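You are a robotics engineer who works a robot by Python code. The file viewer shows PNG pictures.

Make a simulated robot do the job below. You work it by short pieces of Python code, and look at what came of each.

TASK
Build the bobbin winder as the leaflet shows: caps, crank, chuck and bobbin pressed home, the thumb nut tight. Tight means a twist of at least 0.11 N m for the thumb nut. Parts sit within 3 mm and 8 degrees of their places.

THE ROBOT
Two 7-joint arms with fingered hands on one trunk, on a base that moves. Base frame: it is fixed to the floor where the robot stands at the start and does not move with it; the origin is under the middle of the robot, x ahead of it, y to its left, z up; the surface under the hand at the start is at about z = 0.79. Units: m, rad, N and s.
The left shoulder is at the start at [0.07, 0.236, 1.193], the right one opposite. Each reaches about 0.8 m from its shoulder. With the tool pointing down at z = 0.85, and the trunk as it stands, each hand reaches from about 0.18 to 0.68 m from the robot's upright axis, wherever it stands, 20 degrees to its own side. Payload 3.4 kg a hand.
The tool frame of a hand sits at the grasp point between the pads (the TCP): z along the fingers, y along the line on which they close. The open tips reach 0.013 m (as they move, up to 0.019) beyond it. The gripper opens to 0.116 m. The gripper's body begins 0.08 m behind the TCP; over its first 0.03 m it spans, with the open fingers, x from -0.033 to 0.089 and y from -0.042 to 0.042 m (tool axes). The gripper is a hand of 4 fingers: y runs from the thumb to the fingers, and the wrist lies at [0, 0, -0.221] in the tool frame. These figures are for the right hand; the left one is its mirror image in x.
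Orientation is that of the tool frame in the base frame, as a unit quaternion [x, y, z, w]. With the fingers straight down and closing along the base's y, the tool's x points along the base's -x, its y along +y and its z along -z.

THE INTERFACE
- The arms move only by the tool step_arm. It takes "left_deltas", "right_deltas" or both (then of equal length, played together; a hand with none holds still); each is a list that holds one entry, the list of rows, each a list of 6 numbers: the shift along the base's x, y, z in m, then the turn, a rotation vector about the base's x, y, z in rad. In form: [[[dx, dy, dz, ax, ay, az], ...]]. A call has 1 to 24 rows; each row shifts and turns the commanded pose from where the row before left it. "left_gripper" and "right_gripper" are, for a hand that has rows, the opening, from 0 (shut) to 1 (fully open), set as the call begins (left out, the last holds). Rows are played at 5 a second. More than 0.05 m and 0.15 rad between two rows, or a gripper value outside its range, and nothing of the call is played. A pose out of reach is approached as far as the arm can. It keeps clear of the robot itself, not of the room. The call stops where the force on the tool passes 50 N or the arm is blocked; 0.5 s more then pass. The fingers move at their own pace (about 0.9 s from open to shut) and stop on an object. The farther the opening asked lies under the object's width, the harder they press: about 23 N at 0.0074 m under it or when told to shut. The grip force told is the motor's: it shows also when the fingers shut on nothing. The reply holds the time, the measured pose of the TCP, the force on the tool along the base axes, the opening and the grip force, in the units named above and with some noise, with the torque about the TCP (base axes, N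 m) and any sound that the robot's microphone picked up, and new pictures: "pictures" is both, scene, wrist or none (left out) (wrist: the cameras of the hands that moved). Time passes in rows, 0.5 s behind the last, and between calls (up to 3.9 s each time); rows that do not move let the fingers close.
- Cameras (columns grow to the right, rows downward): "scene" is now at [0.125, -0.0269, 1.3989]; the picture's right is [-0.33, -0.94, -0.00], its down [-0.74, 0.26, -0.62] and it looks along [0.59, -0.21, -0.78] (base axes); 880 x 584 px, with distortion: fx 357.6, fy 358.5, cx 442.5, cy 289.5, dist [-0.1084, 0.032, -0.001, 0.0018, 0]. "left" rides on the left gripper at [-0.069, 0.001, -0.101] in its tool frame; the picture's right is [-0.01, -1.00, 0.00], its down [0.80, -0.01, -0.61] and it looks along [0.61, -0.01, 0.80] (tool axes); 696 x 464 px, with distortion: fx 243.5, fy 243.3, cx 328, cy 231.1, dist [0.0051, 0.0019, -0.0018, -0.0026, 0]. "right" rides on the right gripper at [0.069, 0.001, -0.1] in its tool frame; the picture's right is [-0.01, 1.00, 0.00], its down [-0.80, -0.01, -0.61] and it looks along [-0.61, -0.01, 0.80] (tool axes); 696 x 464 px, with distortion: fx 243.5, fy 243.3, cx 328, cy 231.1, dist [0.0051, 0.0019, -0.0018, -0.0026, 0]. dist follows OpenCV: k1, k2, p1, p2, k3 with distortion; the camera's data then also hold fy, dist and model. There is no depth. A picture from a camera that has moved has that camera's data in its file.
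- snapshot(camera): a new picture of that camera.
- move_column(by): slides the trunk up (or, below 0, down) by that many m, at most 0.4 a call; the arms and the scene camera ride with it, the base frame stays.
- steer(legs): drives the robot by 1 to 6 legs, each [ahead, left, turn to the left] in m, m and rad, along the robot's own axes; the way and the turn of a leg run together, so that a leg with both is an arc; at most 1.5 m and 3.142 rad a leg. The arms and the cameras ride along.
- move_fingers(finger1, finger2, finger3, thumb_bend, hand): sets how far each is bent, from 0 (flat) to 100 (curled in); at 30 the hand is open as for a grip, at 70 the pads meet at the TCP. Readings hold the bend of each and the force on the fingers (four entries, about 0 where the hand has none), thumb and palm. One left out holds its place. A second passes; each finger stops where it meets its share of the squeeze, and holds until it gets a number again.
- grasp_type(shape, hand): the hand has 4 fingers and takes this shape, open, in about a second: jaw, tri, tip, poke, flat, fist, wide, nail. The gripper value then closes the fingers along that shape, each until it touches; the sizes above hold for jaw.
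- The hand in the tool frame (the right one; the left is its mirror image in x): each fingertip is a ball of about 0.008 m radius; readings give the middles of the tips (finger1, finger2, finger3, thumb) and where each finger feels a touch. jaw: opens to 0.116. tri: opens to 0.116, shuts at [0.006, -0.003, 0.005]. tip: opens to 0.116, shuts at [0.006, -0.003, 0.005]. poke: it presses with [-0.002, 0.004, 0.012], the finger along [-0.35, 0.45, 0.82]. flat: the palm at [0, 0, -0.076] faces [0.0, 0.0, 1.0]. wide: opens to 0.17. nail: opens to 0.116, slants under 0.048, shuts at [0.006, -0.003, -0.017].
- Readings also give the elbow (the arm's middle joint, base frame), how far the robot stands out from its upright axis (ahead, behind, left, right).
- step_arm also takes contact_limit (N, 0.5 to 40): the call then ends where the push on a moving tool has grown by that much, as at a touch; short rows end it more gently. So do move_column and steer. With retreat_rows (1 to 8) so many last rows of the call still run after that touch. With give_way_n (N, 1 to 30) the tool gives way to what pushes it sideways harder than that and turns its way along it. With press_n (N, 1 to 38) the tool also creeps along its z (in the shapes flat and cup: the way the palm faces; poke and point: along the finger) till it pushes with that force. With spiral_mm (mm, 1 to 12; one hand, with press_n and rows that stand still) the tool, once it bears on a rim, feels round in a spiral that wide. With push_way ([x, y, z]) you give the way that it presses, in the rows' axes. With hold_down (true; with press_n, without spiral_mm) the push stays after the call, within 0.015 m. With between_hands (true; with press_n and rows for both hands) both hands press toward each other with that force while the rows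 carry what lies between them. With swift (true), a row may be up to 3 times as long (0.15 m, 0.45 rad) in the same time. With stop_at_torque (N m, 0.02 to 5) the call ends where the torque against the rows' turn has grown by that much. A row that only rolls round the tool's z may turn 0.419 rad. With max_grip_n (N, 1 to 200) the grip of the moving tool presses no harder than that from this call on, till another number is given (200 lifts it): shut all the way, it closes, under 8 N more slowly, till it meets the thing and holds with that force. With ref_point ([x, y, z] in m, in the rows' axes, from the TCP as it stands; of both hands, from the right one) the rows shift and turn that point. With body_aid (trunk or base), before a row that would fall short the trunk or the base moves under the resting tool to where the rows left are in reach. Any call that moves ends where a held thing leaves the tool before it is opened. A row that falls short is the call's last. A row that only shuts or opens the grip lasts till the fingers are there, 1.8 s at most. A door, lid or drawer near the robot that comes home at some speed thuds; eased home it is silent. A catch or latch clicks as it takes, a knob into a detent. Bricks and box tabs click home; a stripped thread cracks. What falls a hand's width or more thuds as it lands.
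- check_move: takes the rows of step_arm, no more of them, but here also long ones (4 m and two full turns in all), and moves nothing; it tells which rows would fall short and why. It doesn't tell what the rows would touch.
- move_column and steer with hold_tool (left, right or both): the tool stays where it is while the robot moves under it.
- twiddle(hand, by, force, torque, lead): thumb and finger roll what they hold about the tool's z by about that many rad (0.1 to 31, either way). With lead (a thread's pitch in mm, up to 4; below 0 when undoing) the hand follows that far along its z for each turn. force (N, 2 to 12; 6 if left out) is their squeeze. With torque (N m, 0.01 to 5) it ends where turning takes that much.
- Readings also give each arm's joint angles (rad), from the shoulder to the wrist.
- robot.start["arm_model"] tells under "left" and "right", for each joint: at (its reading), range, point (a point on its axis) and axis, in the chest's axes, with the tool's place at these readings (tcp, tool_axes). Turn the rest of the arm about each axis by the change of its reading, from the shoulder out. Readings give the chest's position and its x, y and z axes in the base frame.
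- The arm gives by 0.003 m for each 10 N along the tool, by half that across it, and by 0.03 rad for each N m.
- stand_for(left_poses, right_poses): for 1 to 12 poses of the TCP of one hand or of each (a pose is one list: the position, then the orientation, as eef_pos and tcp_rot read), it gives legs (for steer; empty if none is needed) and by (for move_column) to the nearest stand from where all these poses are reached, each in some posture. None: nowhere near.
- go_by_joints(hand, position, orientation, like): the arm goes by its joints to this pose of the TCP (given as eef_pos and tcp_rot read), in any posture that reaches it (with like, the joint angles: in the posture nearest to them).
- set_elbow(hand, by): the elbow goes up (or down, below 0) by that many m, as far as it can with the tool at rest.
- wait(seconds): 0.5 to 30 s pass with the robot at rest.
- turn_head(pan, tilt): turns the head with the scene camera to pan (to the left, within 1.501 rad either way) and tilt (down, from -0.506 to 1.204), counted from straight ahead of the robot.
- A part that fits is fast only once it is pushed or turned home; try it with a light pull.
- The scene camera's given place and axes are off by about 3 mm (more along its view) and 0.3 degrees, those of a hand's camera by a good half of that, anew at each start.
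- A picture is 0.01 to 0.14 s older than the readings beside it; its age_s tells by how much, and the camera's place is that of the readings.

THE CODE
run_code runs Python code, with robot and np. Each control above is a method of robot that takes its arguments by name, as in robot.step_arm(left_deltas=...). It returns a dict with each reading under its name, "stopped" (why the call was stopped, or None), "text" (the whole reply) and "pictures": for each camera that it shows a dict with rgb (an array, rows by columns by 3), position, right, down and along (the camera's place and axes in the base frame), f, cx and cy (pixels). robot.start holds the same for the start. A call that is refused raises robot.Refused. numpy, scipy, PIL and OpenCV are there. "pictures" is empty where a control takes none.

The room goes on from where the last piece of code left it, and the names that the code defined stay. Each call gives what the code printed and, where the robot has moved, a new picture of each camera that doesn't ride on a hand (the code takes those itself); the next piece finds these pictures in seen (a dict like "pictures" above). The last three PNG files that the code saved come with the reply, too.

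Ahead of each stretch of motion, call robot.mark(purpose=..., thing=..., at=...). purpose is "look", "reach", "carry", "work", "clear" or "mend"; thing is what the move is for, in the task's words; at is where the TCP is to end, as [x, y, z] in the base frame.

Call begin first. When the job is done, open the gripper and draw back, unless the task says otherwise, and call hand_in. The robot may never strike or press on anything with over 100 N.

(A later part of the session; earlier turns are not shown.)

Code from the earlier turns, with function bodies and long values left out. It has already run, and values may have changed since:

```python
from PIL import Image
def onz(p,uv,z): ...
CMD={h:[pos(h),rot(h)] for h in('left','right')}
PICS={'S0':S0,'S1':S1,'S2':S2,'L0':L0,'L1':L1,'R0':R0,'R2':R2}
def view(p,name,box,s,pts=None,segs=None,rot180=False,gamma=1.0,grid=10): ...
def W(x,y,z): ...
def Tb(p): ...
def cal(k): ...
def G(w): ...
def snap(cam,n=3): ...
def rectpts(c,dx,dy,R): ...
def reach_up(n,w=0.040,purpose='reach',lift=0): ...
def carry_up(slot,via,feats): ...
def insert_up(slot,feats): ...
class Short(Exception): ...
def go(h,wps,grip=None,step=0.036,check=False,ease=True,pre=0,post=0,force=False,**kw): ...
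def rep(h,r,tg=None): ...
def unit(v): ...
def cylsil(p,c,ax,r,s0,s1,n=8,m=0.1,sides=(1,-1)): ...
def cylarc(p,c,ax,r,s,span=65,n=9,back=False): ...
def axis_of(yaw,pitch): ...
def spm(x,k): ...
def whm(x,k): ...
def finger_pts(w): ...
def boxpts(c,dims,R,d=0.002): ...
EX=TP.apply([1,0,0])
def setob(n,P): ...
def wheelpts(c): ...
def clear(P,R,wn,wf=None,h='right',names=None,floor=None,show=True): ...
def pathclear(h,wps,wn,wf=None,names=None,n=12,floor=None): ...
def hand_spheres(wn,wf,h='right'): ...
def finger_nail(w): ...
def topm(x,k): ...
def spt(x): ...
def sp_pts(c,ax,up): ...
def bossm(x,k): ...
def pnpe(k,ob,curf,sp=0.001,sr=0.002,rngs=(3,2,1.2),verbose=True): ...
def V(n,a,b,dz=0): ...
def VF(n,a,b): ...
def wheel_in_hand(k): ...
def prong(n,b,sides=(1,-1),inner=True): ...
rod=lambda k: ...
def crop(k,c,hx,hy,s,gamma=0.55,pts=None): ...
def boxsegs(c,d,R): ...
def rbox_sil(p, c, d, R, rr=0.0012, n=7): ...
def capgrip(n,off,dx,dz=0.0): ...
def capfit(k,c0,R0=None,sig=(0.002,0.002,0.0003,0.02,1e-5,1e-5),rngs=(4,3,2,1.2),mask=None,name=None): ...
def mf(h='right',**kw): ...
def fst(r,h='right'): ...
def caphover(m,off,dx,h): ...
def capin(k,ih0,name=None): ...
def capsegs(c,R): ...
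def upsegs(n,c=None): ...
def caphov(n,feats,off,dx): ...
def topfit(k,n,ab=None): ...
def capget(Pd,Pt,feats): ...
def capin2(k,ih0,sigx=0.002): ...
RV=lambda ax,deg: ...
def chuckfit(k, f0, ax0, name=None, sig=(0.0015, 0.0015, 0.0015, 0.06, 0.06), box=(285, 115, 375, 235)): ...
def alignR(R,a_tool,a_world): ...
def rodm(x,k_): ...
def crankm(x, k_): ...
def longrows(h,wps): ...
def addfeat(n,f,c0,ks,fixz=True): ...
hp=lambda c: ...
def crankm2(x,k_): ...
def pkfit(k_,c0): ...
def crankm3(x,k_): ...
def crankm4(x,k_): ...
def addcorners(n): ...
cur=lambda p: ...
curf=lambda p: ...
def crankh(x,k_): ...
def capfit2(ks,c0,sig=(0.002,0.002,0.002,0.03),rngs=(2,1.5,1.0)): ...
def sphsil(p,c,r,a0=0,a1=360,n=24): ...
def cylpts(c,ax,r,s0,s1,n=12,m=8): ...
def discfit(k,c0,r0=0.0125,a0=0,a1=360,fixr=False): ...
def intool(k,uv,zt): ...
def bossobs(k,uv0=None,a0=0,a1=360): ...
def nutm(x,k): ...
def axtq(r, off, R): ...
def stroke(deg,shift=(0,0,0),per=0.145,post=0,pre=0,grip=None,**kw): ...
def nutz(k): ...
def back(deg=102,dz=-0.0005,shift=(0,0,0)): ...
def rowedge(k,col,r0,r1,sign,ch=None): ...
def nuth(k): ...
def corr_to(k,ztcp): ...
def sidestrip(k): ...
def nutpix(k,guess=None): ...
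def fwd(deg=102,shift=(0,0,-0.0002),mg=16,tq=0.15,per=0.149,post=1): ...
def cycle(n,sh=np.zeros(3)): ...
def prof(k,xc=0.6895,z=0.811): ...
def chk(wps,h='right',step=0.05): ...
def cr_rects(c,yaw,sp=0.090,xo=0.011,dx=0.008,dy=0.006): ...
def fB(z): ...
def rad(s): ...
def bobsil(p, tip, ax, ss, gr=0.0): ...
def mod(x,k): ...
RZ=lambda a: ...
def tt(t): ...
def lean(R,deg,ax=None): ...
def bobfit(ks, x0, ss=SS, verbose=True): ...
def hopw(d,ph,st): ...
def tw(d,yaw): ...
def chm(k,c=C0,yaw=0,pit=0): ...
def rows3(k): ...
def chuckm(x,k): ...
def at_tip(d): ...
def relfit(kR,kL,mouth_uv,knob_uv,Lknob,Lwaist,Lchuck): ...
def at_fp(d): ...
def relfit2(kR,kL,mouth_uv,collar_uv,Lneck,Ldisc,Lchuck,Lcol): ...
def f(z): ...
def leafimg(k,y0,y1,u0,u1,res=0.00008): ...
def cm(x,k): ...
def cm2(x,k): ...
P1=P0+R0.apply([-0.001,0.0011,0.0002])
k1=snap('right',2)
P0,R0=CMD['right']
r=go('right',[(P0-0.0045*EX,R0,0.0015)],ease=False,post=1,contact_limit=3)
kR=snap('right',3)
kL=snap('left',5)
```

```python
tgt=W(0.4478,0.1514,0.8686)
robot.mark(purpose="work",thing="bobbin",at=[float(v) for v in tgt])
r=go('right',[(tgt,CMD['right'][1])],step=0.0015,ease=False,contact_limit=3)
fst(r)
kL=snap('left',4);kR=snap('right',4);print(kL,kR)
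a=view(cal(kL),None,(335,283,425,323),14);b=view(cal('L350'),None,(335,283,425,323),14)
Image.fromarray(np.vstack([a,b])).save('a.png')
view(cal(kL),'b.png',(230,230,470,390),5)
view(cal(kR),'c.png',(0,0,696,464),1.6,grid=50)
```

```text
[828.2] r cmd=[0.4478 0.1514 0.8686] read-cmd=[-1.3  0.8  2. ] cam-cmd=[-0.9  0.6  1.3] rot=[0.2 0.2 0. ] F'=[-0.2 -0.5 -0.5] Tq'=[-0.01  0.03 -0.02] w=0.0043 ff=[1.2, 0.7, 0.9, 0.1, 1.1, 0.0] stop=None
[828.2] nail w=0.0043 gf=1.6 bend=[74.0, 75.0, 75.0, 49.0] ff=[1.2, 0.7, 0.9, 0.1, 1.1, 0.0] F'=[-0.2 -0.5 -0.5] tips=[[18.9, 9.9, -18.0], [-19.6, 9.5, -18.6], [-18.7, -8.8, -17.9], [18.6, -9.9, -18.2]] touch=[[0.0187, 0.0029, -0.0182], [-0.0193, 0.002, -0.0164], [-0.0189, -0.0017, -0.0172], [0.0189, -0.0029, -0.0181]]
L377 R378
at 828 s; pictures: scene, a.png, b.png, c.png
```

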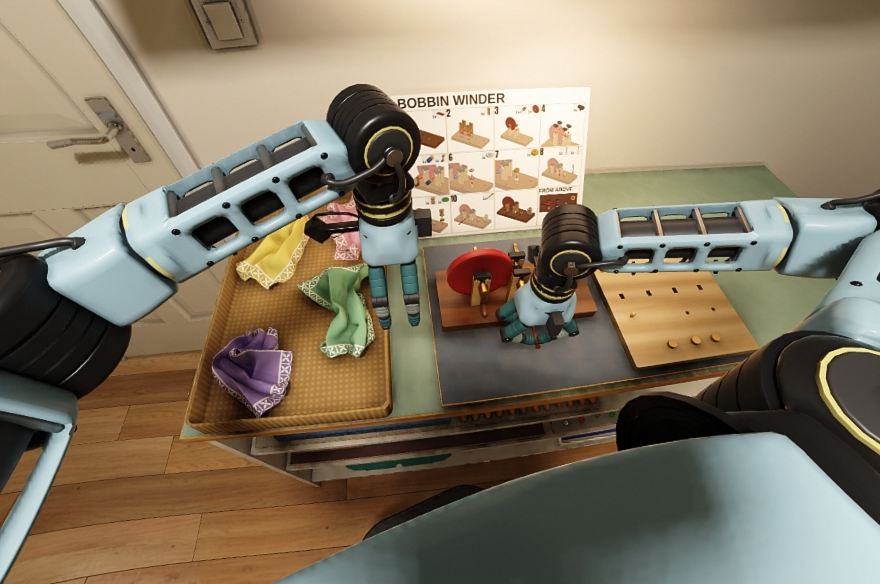

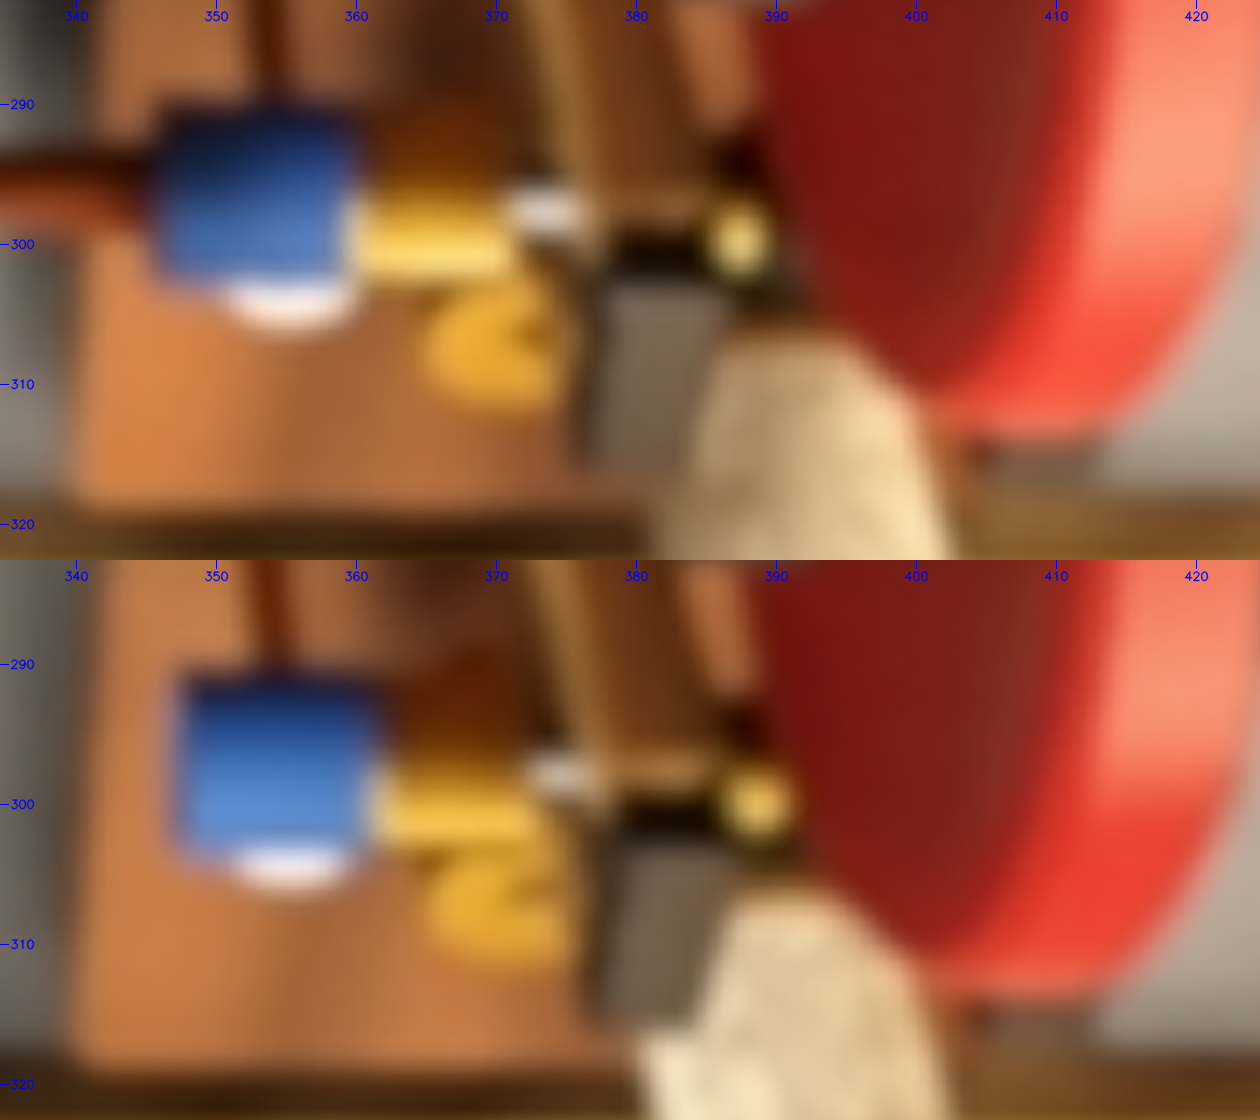

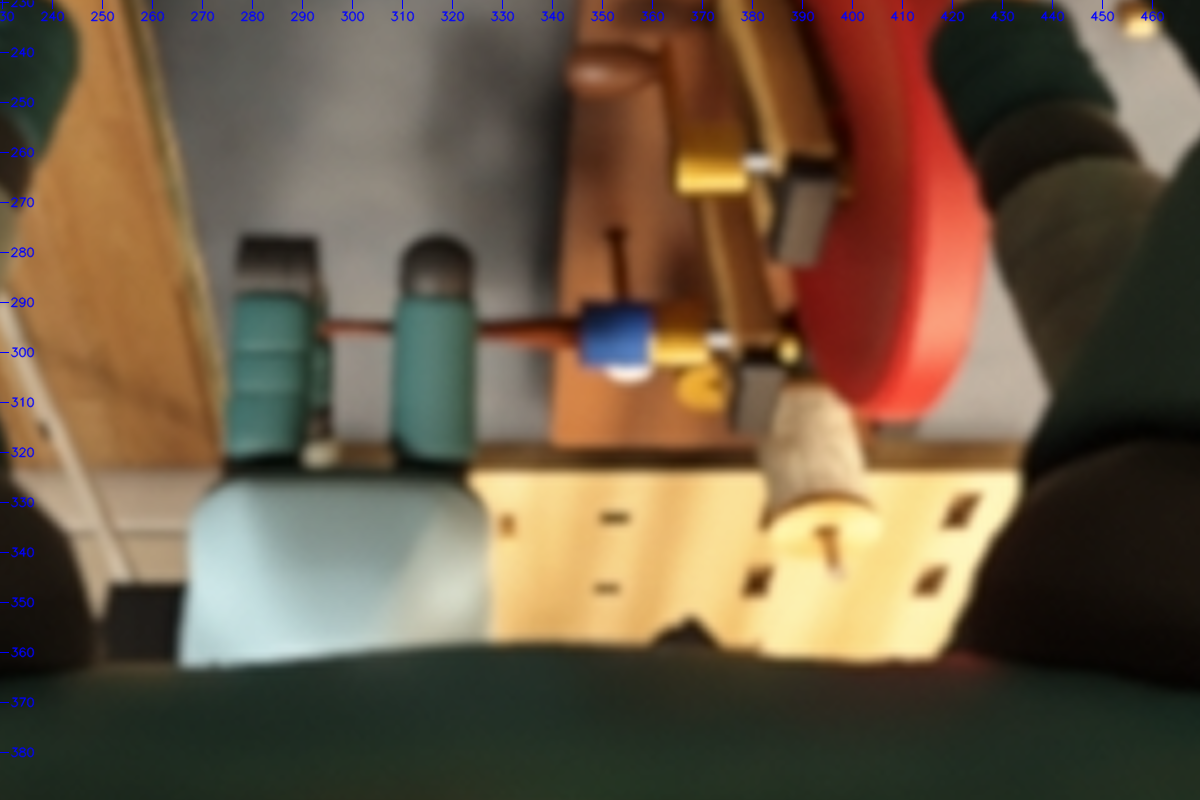

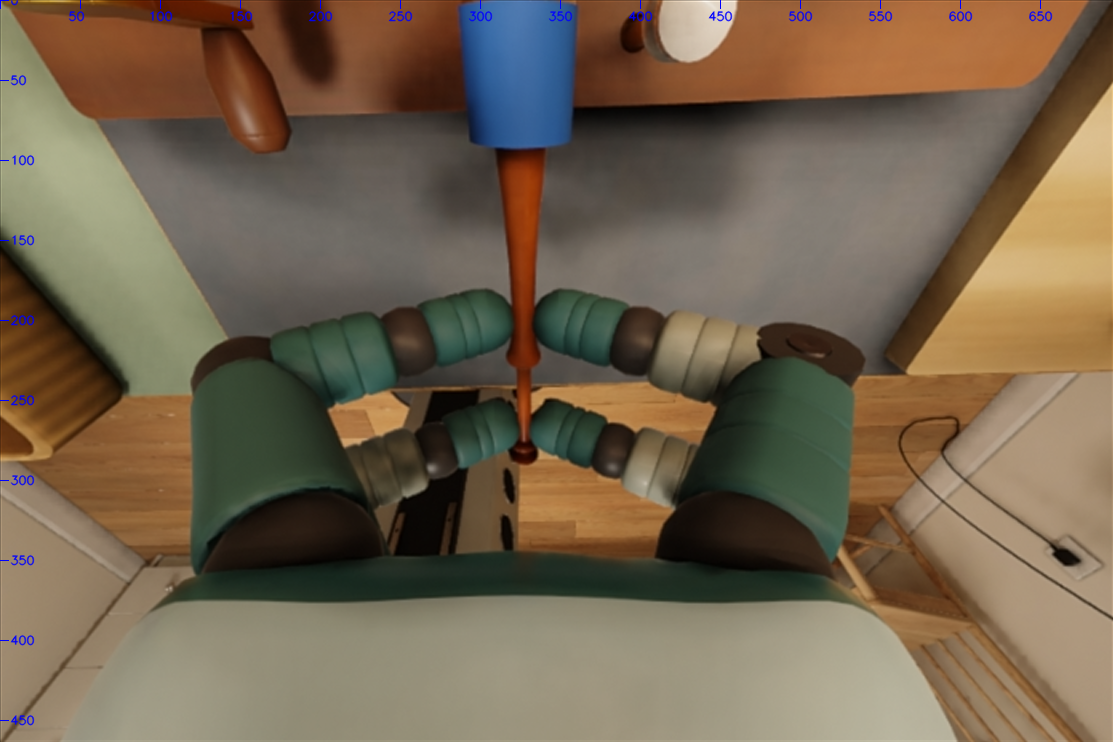

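```python
wps=[(W(0.4478,0.1514,0.925),RZ(178.2),0.02),(W(0.46,0.11,0.99),RZ(155)),(W(0.52,-0.01,1.02),RZ(90))]
go('right',wps,check=True,pre=2)
print(pathclear('right',wps,0.04))
```

```text
21 every row is in reach
{}
at 828 s; pictures: scene
```

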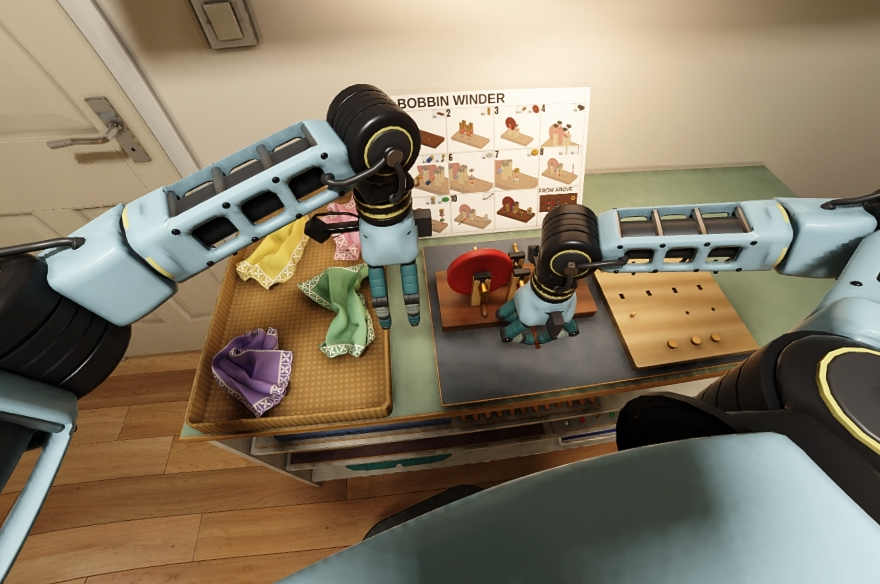

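```python
robot.mark(purpose="clear",thing="bobbin",at=[float(v) for v in wps[-1][0]])
r=go('right',wps,grip=G(0.05),pre=3,max_grip_n=200)
print(r['text'][-400:])
kL=snap('left',4);kR=snap('right',6);kS=snap('scene',6);print(kL,kR,kS)
a=view(cal(kL),None,(275,283,425,323),8);b=view(cal('L350'),None,(275,283,425,323),8)
Image.fromarray(np.vstack([a,b])).save('a.png')
view(PICS[kS],'b.png',(420,170,640,380),5)
view(cal(kR),'c.png',(0,0,696,464),1.8,grid=50)
```

```text
[834.0] r cmd=[ 0.52 -0.01  1.02] read-cmd=[-0.9 -2.  -1.6] cam-cmd=[-0.8 -2.3 -0. ] rot=[ 0.1  0.1 -0.1] F'=[-0.7 -0.1  0.4] Tq'=[0.04 0.02 0.  ] w=0.0498 ff=[0.1, 0.1, 0.2, 0.0, 0.0, 0.0] stop=None
65]
right_elbow: [0.2226, -0.1841, 1.1858]
right joints allow a turn about the tool's z of: [2.443, -3.491]
trunk travel left (down, up): [-0.7, 0.24]
robot x, y, heading: [0.1142, 0.3128, 0.139]
stands out: [0.485, 0.263, 0.288, 0.568]
chest position: [0.1122, 0.3127, 1.1907]
chest axes: [[0.9906, 0.1367, -0.0021], [-0.1367, 0.9906, 0.0019], [0.0024, -0.0016, 1.0]]
head pan, tilt: [-0.421, 0.949]
L379 R380 S381
at 834 s; pictures: scene, a.png, b.png, c.png
```

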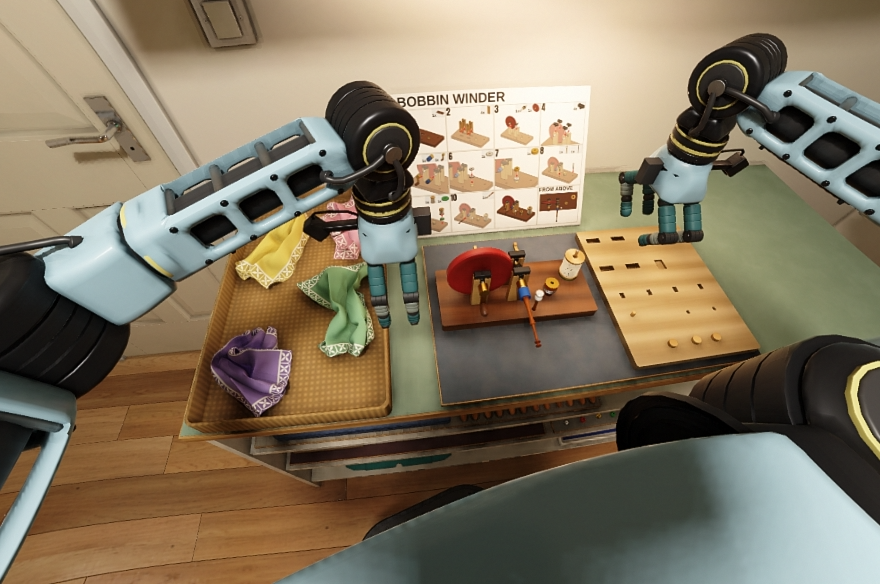

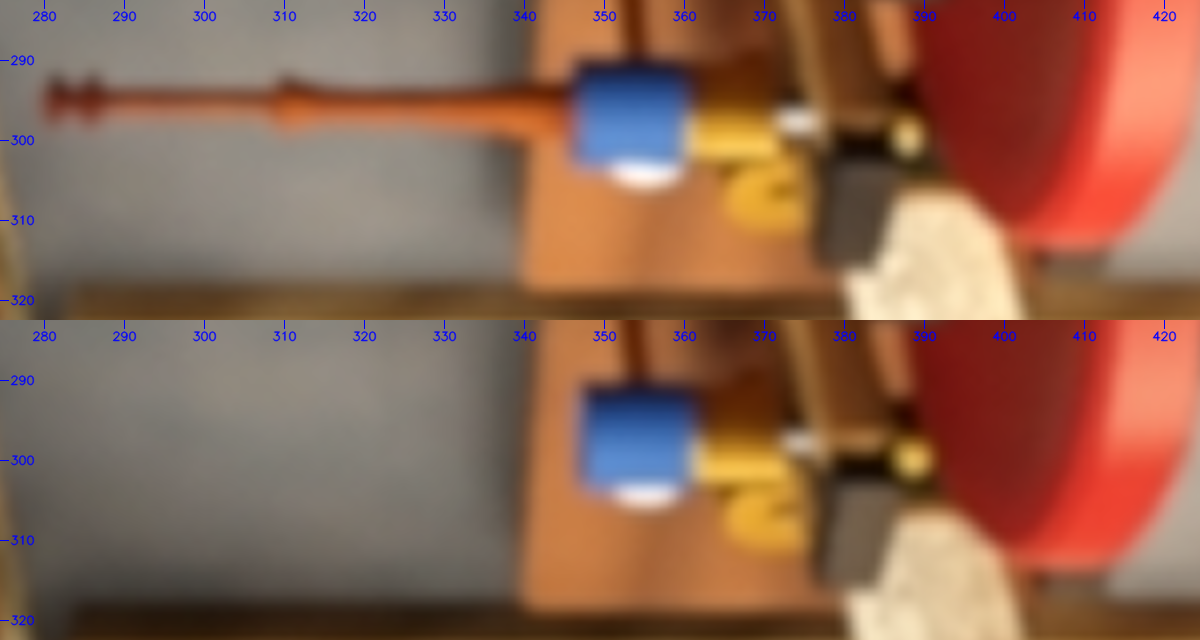

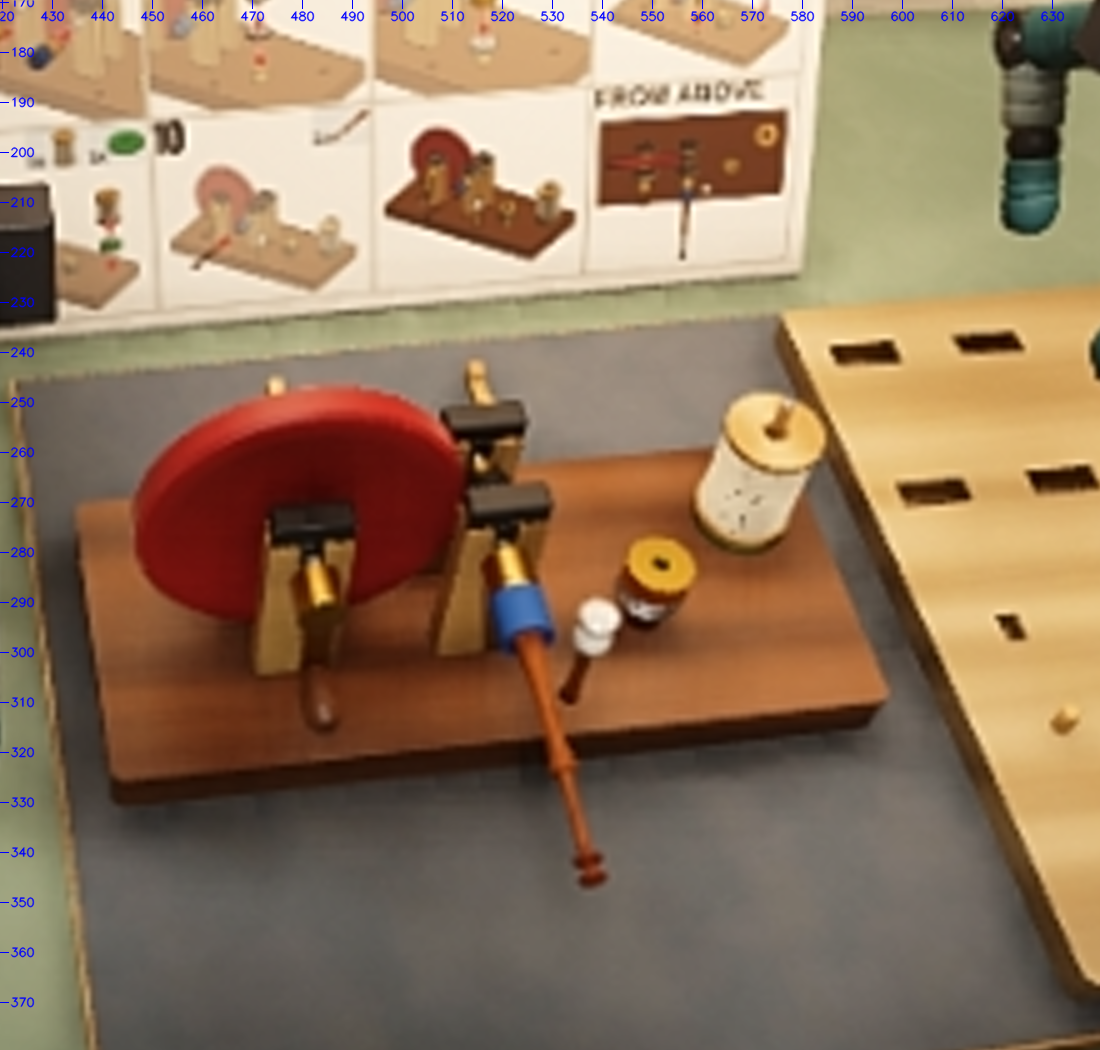

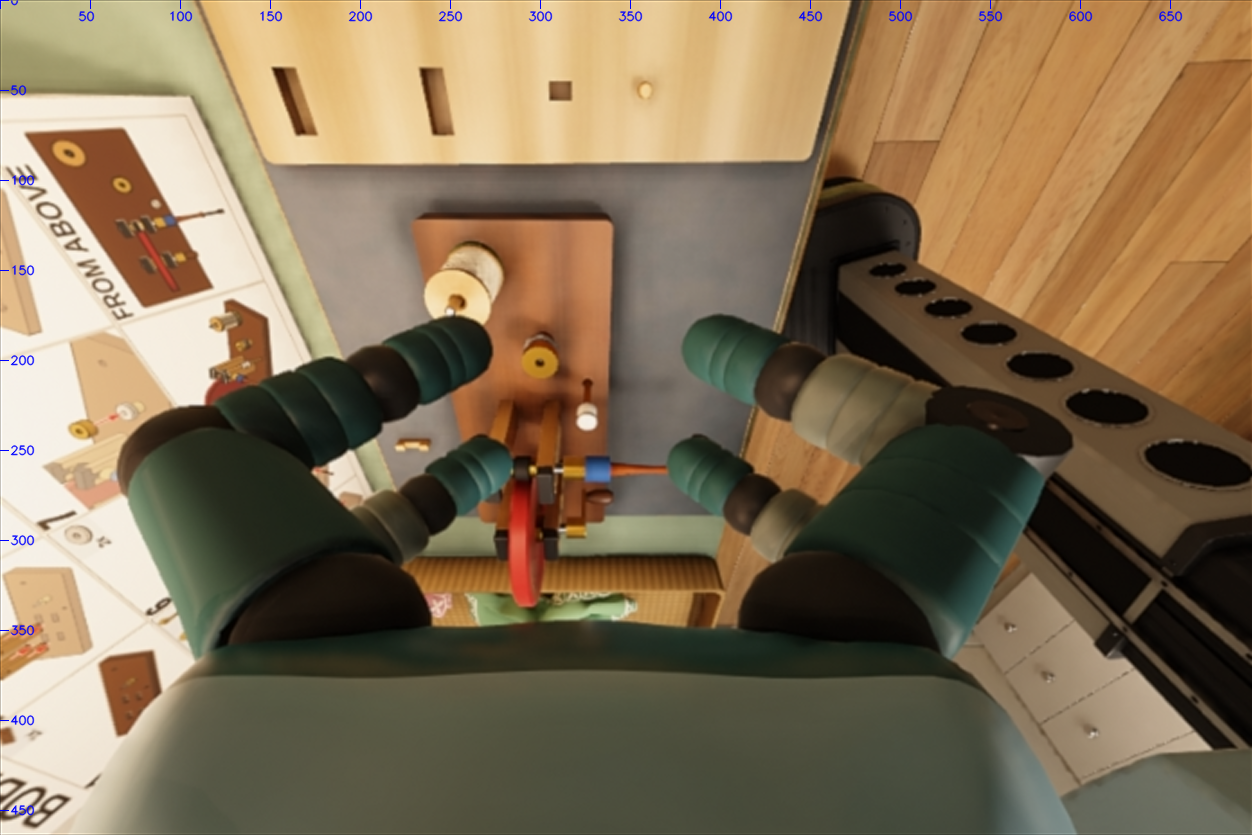

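```python
p=cal(kR)
view(p,'a.png',(220,215,390,345),7,gamma=0.8)
view(p,'b.png',(220,110,350,245),7,gamma=0.8)
view(cal(kL),'c.png',(260,170,480,370),5,gamma=0.85)
```

```text
at 834 s; pictures: a.png, b.png, c.png
```

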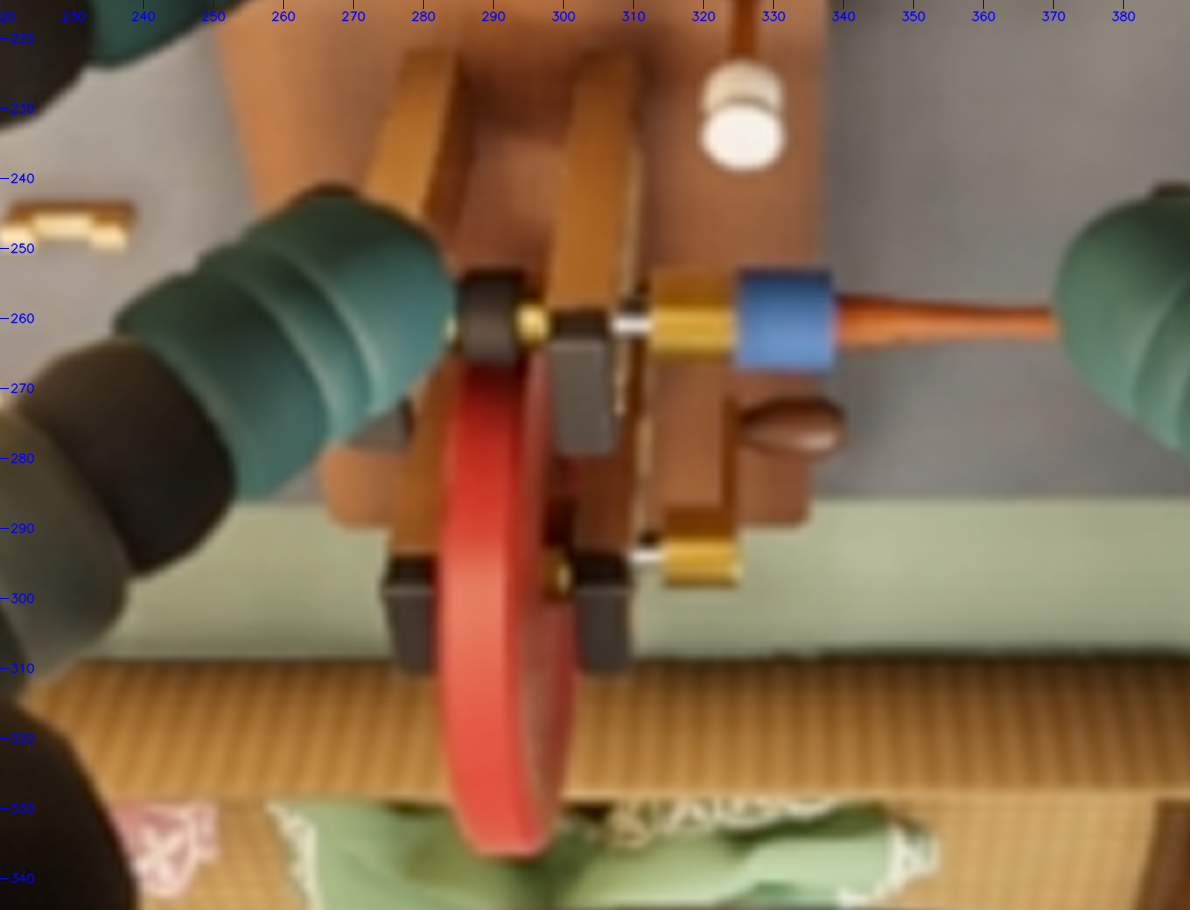

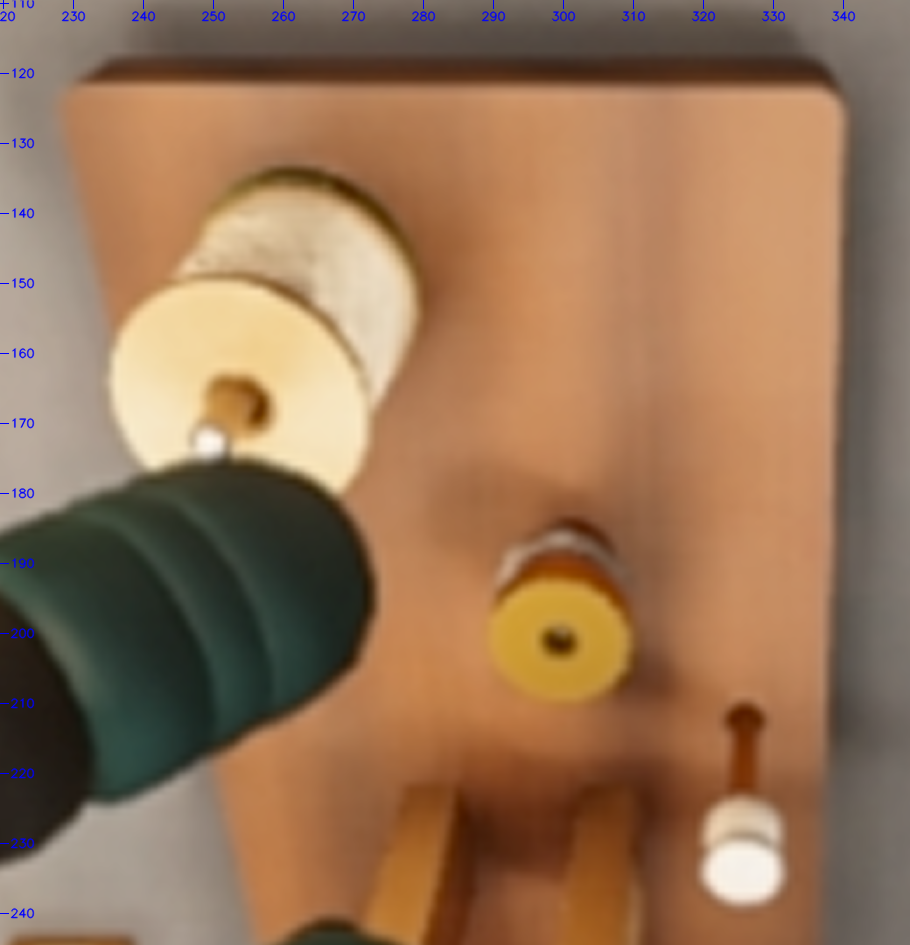

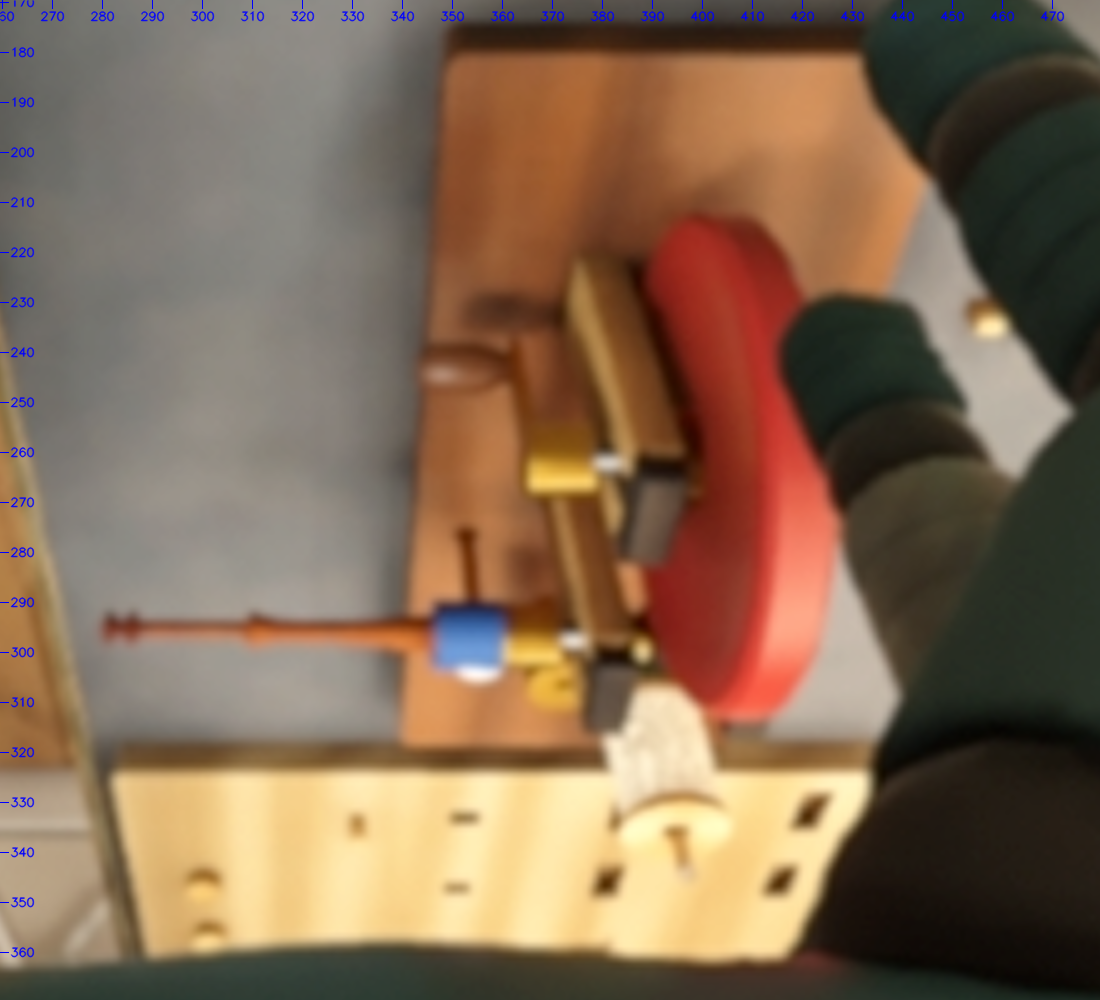

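```python
p=cal(kR);pl=cal(kL)
def f(p,uv,z): return (Tb(onz(p,uv,z))*1000).round(1)
for n,uv in dict(nearR_a=(298.4,271),nearR_b=(307.2,271),nearL_a=(301.8,304),nearL_b=(309.6,304),farL_a=(274.8,304),farR_b=(277.6,276),nearR_r=(302.7,263),nearR_l=(303.3,279.3),nearL_r=(305.6,298),nearL_l=(306,310.5)).items(): print(n,f(p,uv,0.910))
for n,uv in dict(mouth=(338.6,260.3),bb=(324.7,260.3),brass=(312.8,260),rollA=(285,260),rollB=(294.3,260),bob=(370,260.6),crankA=(314,294.5),crankB=(325.2,294.5)).items(): print(n,f(p,uv,0.888))
print('wheel top',f(p,(288.3,330),0.946),f(p,(298,330),0.946))
print('base of near R upright', f(p,(302.8,221.7),0.815),f(p,(310,221.7),0.815),' far',f(p,(277.3,221.7),0.815),f(p,(284.6,221.7),0.815))
for n,uv in dict(knob=(280.3,295),mouth=(346.3,296.7),bb=(360.3,297)).items(): print('L',n,f(pl,uv,0.888))
ps=PICS[kS]
print('S knob',f(ps,(538,344.5),0.888),'S mouth',f(ps,(525,297),0.888))
view(ps,'a.png',(440,235,600,355),8,gamma=0.85)
```

```text
nearR_a [556.7 144.8 910. ]
nearR_b [545.7 144.9 910. ]
nearL_a [557.2 212.7 910. ]
nearL_b [546.1 212.8 910. ]
farL_a [595.6 212.4 910. ]
farR_b [584.  153.9 910. ]
nearR_r [550.4 130.8 910. ]
nearR_l [551.6 160.4 910. ]
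nearL_r [551.  199.1 910. ]
nearL_l [552.2 228.3 910. ]
mouth [505.5 147.9 888. ]
bb [524.  147.8 888. ]
brass [539.9 147.2 888. ]
rollA [576.9 147.  888. ]
rollB [564.5 147.  888. ]
bob [463.4 148.7 888. ]
crankA [541.2 219.7 888. ]
crankB [524.2 219.8 888. ]
wheel top [572.4 219.1 946. ] [559.5 219.2 946. ]
base of near R upright [558.5 136.2 815. ] [547.4 136.2 815. ]  far [597.7 136.  815. ] [586.5 136.  815. ]
L knob [413.1 152.8 888. ]
L mouth [504.1 149.  888. ]
L bb [523.6 148.3 888. ]
S knob [415.4 153.1 888. ] S mouth [506.1 150.8 888. ]
at 834 s; pictures: a.png
```

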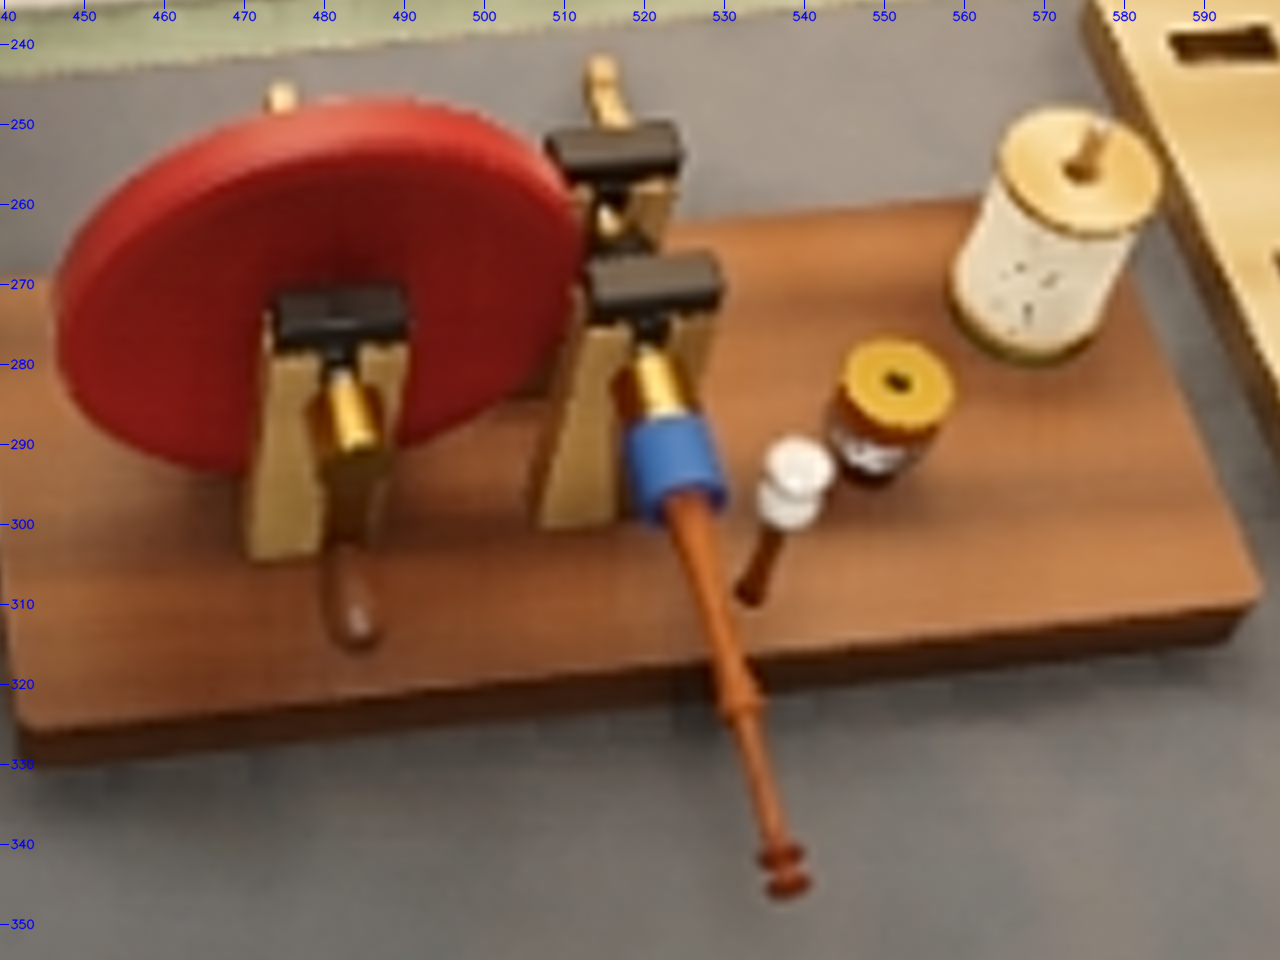

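```python
def cline_cols(p,cols,r0,r1):
    im=p['rgb'].astype(float);out=[]
    for c in cols:
        s=im[r0:r1,c];w=(s[:,0]-s[:,2])/(s.sum(1)+30)
        bg=np.linspace(w[:2].mean(),w[-2:].mean(),len(w));w=np.clip(w-bg,0,None)
        h=w.max()*0.5;idx=np.where(w>h)[0];a,b=idx[0],idx[-1]
        lo=a-(w[a]-h)/(w[a]-w[a-1]);hi=b+(w[b]-h)/(w[b]-w[b+1])
        out.append((c,r0+(lo+hi)/2))
    return np.array(out)
cR=cline_cols(p,range(342,368,2),251,270);cL=cline_cols(pl,range(289,338,3),287,305)
PR=np.array([f(p,u,0.888) for u in cR]);PL=np.array([f(pl,u,0.888) for u in cL])
print(PR[:,:2].T);print(PL[:,:2].T)
aR=np.polyfit(PR[:,0],PR[:,1],1);aL=np.polyfit(PL[:,0],PL[:,1],1);print(aR[0],aL[0])
# plate edges
def edge_rows(p,rows,c0,c1):
    im=p['rgb'].astype(float);out=[]
    for r_ in rows:
        s=im[r_,c0:c1];w=(s[:,0]-s[:,2]);g=np.abs(np.diff(w));i=g.argmax();j=slice(max(i-2,0),i+3)
        out.append((c0+0.5+(g[j]*np.arange(len(g))[j]).sum()/g[j].sum(),r_))
    return np.array(out)
e=edge_rows(p,list(range(130,250,8)),332,346);E=np.array([f(p,u,0.815) for u in e]);print(E[:,:2].T,'front edge dx/dy',np.polyfit(E[:,1],E[:,0],1))
e=edge_rows(pl,list(range(186,236,6))+list(range(252,286,6))+[308,312,316],335,354);E2=np.array([f(pl,u,0.815) for u in e]);print(E2[:,:2].T,'front edge dx/dy',np.polyfit(E2[:,1],E2[:,0],1))
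for n,uv in dict(rightedge_a=(240,121.5),rightedge_b=(330,122),roll=(289.6,259.8),blue=(331.5,260.3),brass=(318.5,259.2)).items(): print(n,f(p,uv,0.815 if 'edge' in n else 0.888))
print(Tb(p['position']),Tb(pl['position']))
```

```text
[[500.9 498.3 495.6 492.9 490.3 487.6 484.9 482.3 479.6 476.9 474.2 471.5 468.8]
 [147.6 147.6 147.8 148.  147.6 147.5 147.5 147.7 147.9 148.2 148.2 148.3 148.4]]
[[425.  429.1 433.2 437.3 441.4 445.6 449.7 453.8 458.  462.1 466.2 470.4 474.5 478.7 482.8 487.  491.1]
 [152.  151.9 151.8 151.6 151.5 151.5 151.4 151.3 151.3 151.  150.8 150.6 150.7 150.3 150.1 150.  149.6]]
-0.02325096610826035 -0.033561043105773555
[[504.1 504.5 504.5 504.3 504.3 504.7 504.8 504.6 504.7 505.2 505.2 505.2 506.  505.8 505.9]
 [  1.4  10.8  20.5  30.6  41.2  52.2  63.7  75.7  88.2 101.3 115.1 129.5 144.6 160.6 177.3]] front edge dx/dy [  0.0102 504.0965]
[[504.  504.2 504.4 503.9 504.1 504.3 503.8 504.1 504.2 503.7 503.  503.7 503.2 503.4 502.8 502.8 502.4 502.8]
 [281.3 272.7 263.7 254.3 244.7 234.7 224.3 213.6 202.4 166.1 153.  139.4 125.1 110.3  94.7  18.3   5.1  -8.6]] front edge dx/dy [  0.006  502.5937]
rightedge_a [622.2  -8.3 815. ]
rightedge_b [516.3  -7.6 815. ]
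roll [570.7 146.6 888. ]
blue [514.9 147.9 888. ]
brass [532.2 145.7 888. ]
[ 0.5183 -0.0806  1.1222] [0.478  0.4267 1.1002]
at 834 s; pictures: none, as the robot has not moved
```

```python
kL2=snap('left',8)
A=cal(kL2);B=cal('L350')
a=view(A,None,(360,250,430,325),9,gamma=0.75);b=view(B,None,(360,250,430,325),9,gamma=0.75)
Image.fromarray(np.hstack([a,b])).save('a.png')
def prof(p,c0,c1,r0,r1): return p['rgb'][r0:r1,c0:c1].astype(float).mean((1,2)).round(0)
for nm,box in dict(nearR=(380,384,294,322),farR=(406,411,310,324),nearL=(389,393,256,288),plate=(355,362,312,324)).items():
    print(nm);print(prof(A,*box));print(prof(B,*box))
```

```text
nearR
[ 57.  58.  70.  81.  72.  44.  20.  14.  24.  46.  64.  68.  66.  65.  66.  66.  67.  68.  68.  70.  73.  85. 121. 165. 188. 186. 174. 167.]
[ 59.  62.  80. 103. 101.  68.  29.  15.  26.  54.  80.  90.  91.  92.  93.  94.  94.  94.  93.  93.  92.  99. 127. 164. 183. 179. 168. 160.]
farR
[121. 129. 136. 131. 110.  94.  92.  94.  97.  99.  97.  94.  90. 107.]
[116. 124. 132. 128. 107.  89.  88.  88.  86.  84.  81.  79.  79. 107.]
nearL
[60. 61. 65. 67. 56. 34. 17. 14. 18. 31. 51. 67. 74. 76. 76. 77. 76. 74. 73. 72. 70. 68. 66. 64. 64. 63. 62. 58. 53. 52. 53. 54.]
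[61. 62. 72. 92. 96. 69. 32. 14. 16. 27. 41. 51. 54. 56. 56. 58. 58. 59. 59. 59. 60. 61. 63. 64. 64. 65. 64. 59. 53. 51. 51. 51.]
plate
[120. 121. 122. 122. 123. 124. 114.  87.  65.  62.  63.  91.]
[112. 112. 112. 113. 113. 113. 103.  75.  50.  43.  48.  83.]
at 834 s; pictures: a.png
```

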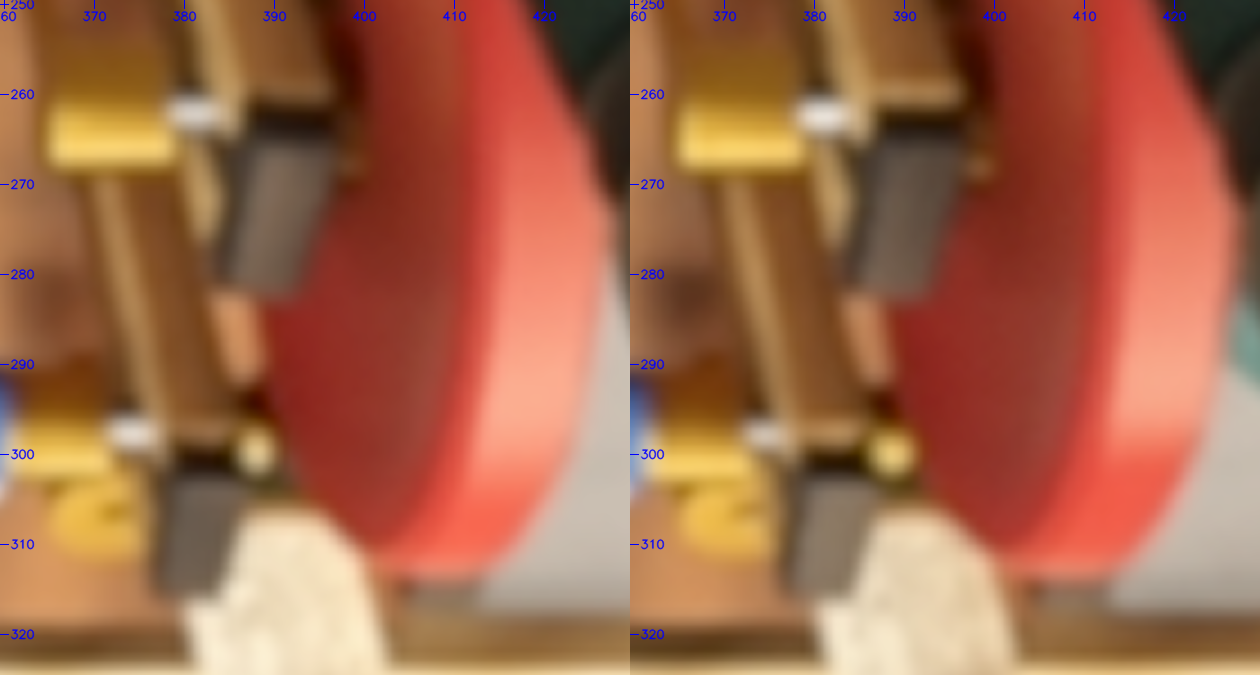

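Request:
hand_in()

```text
Handed in.
```

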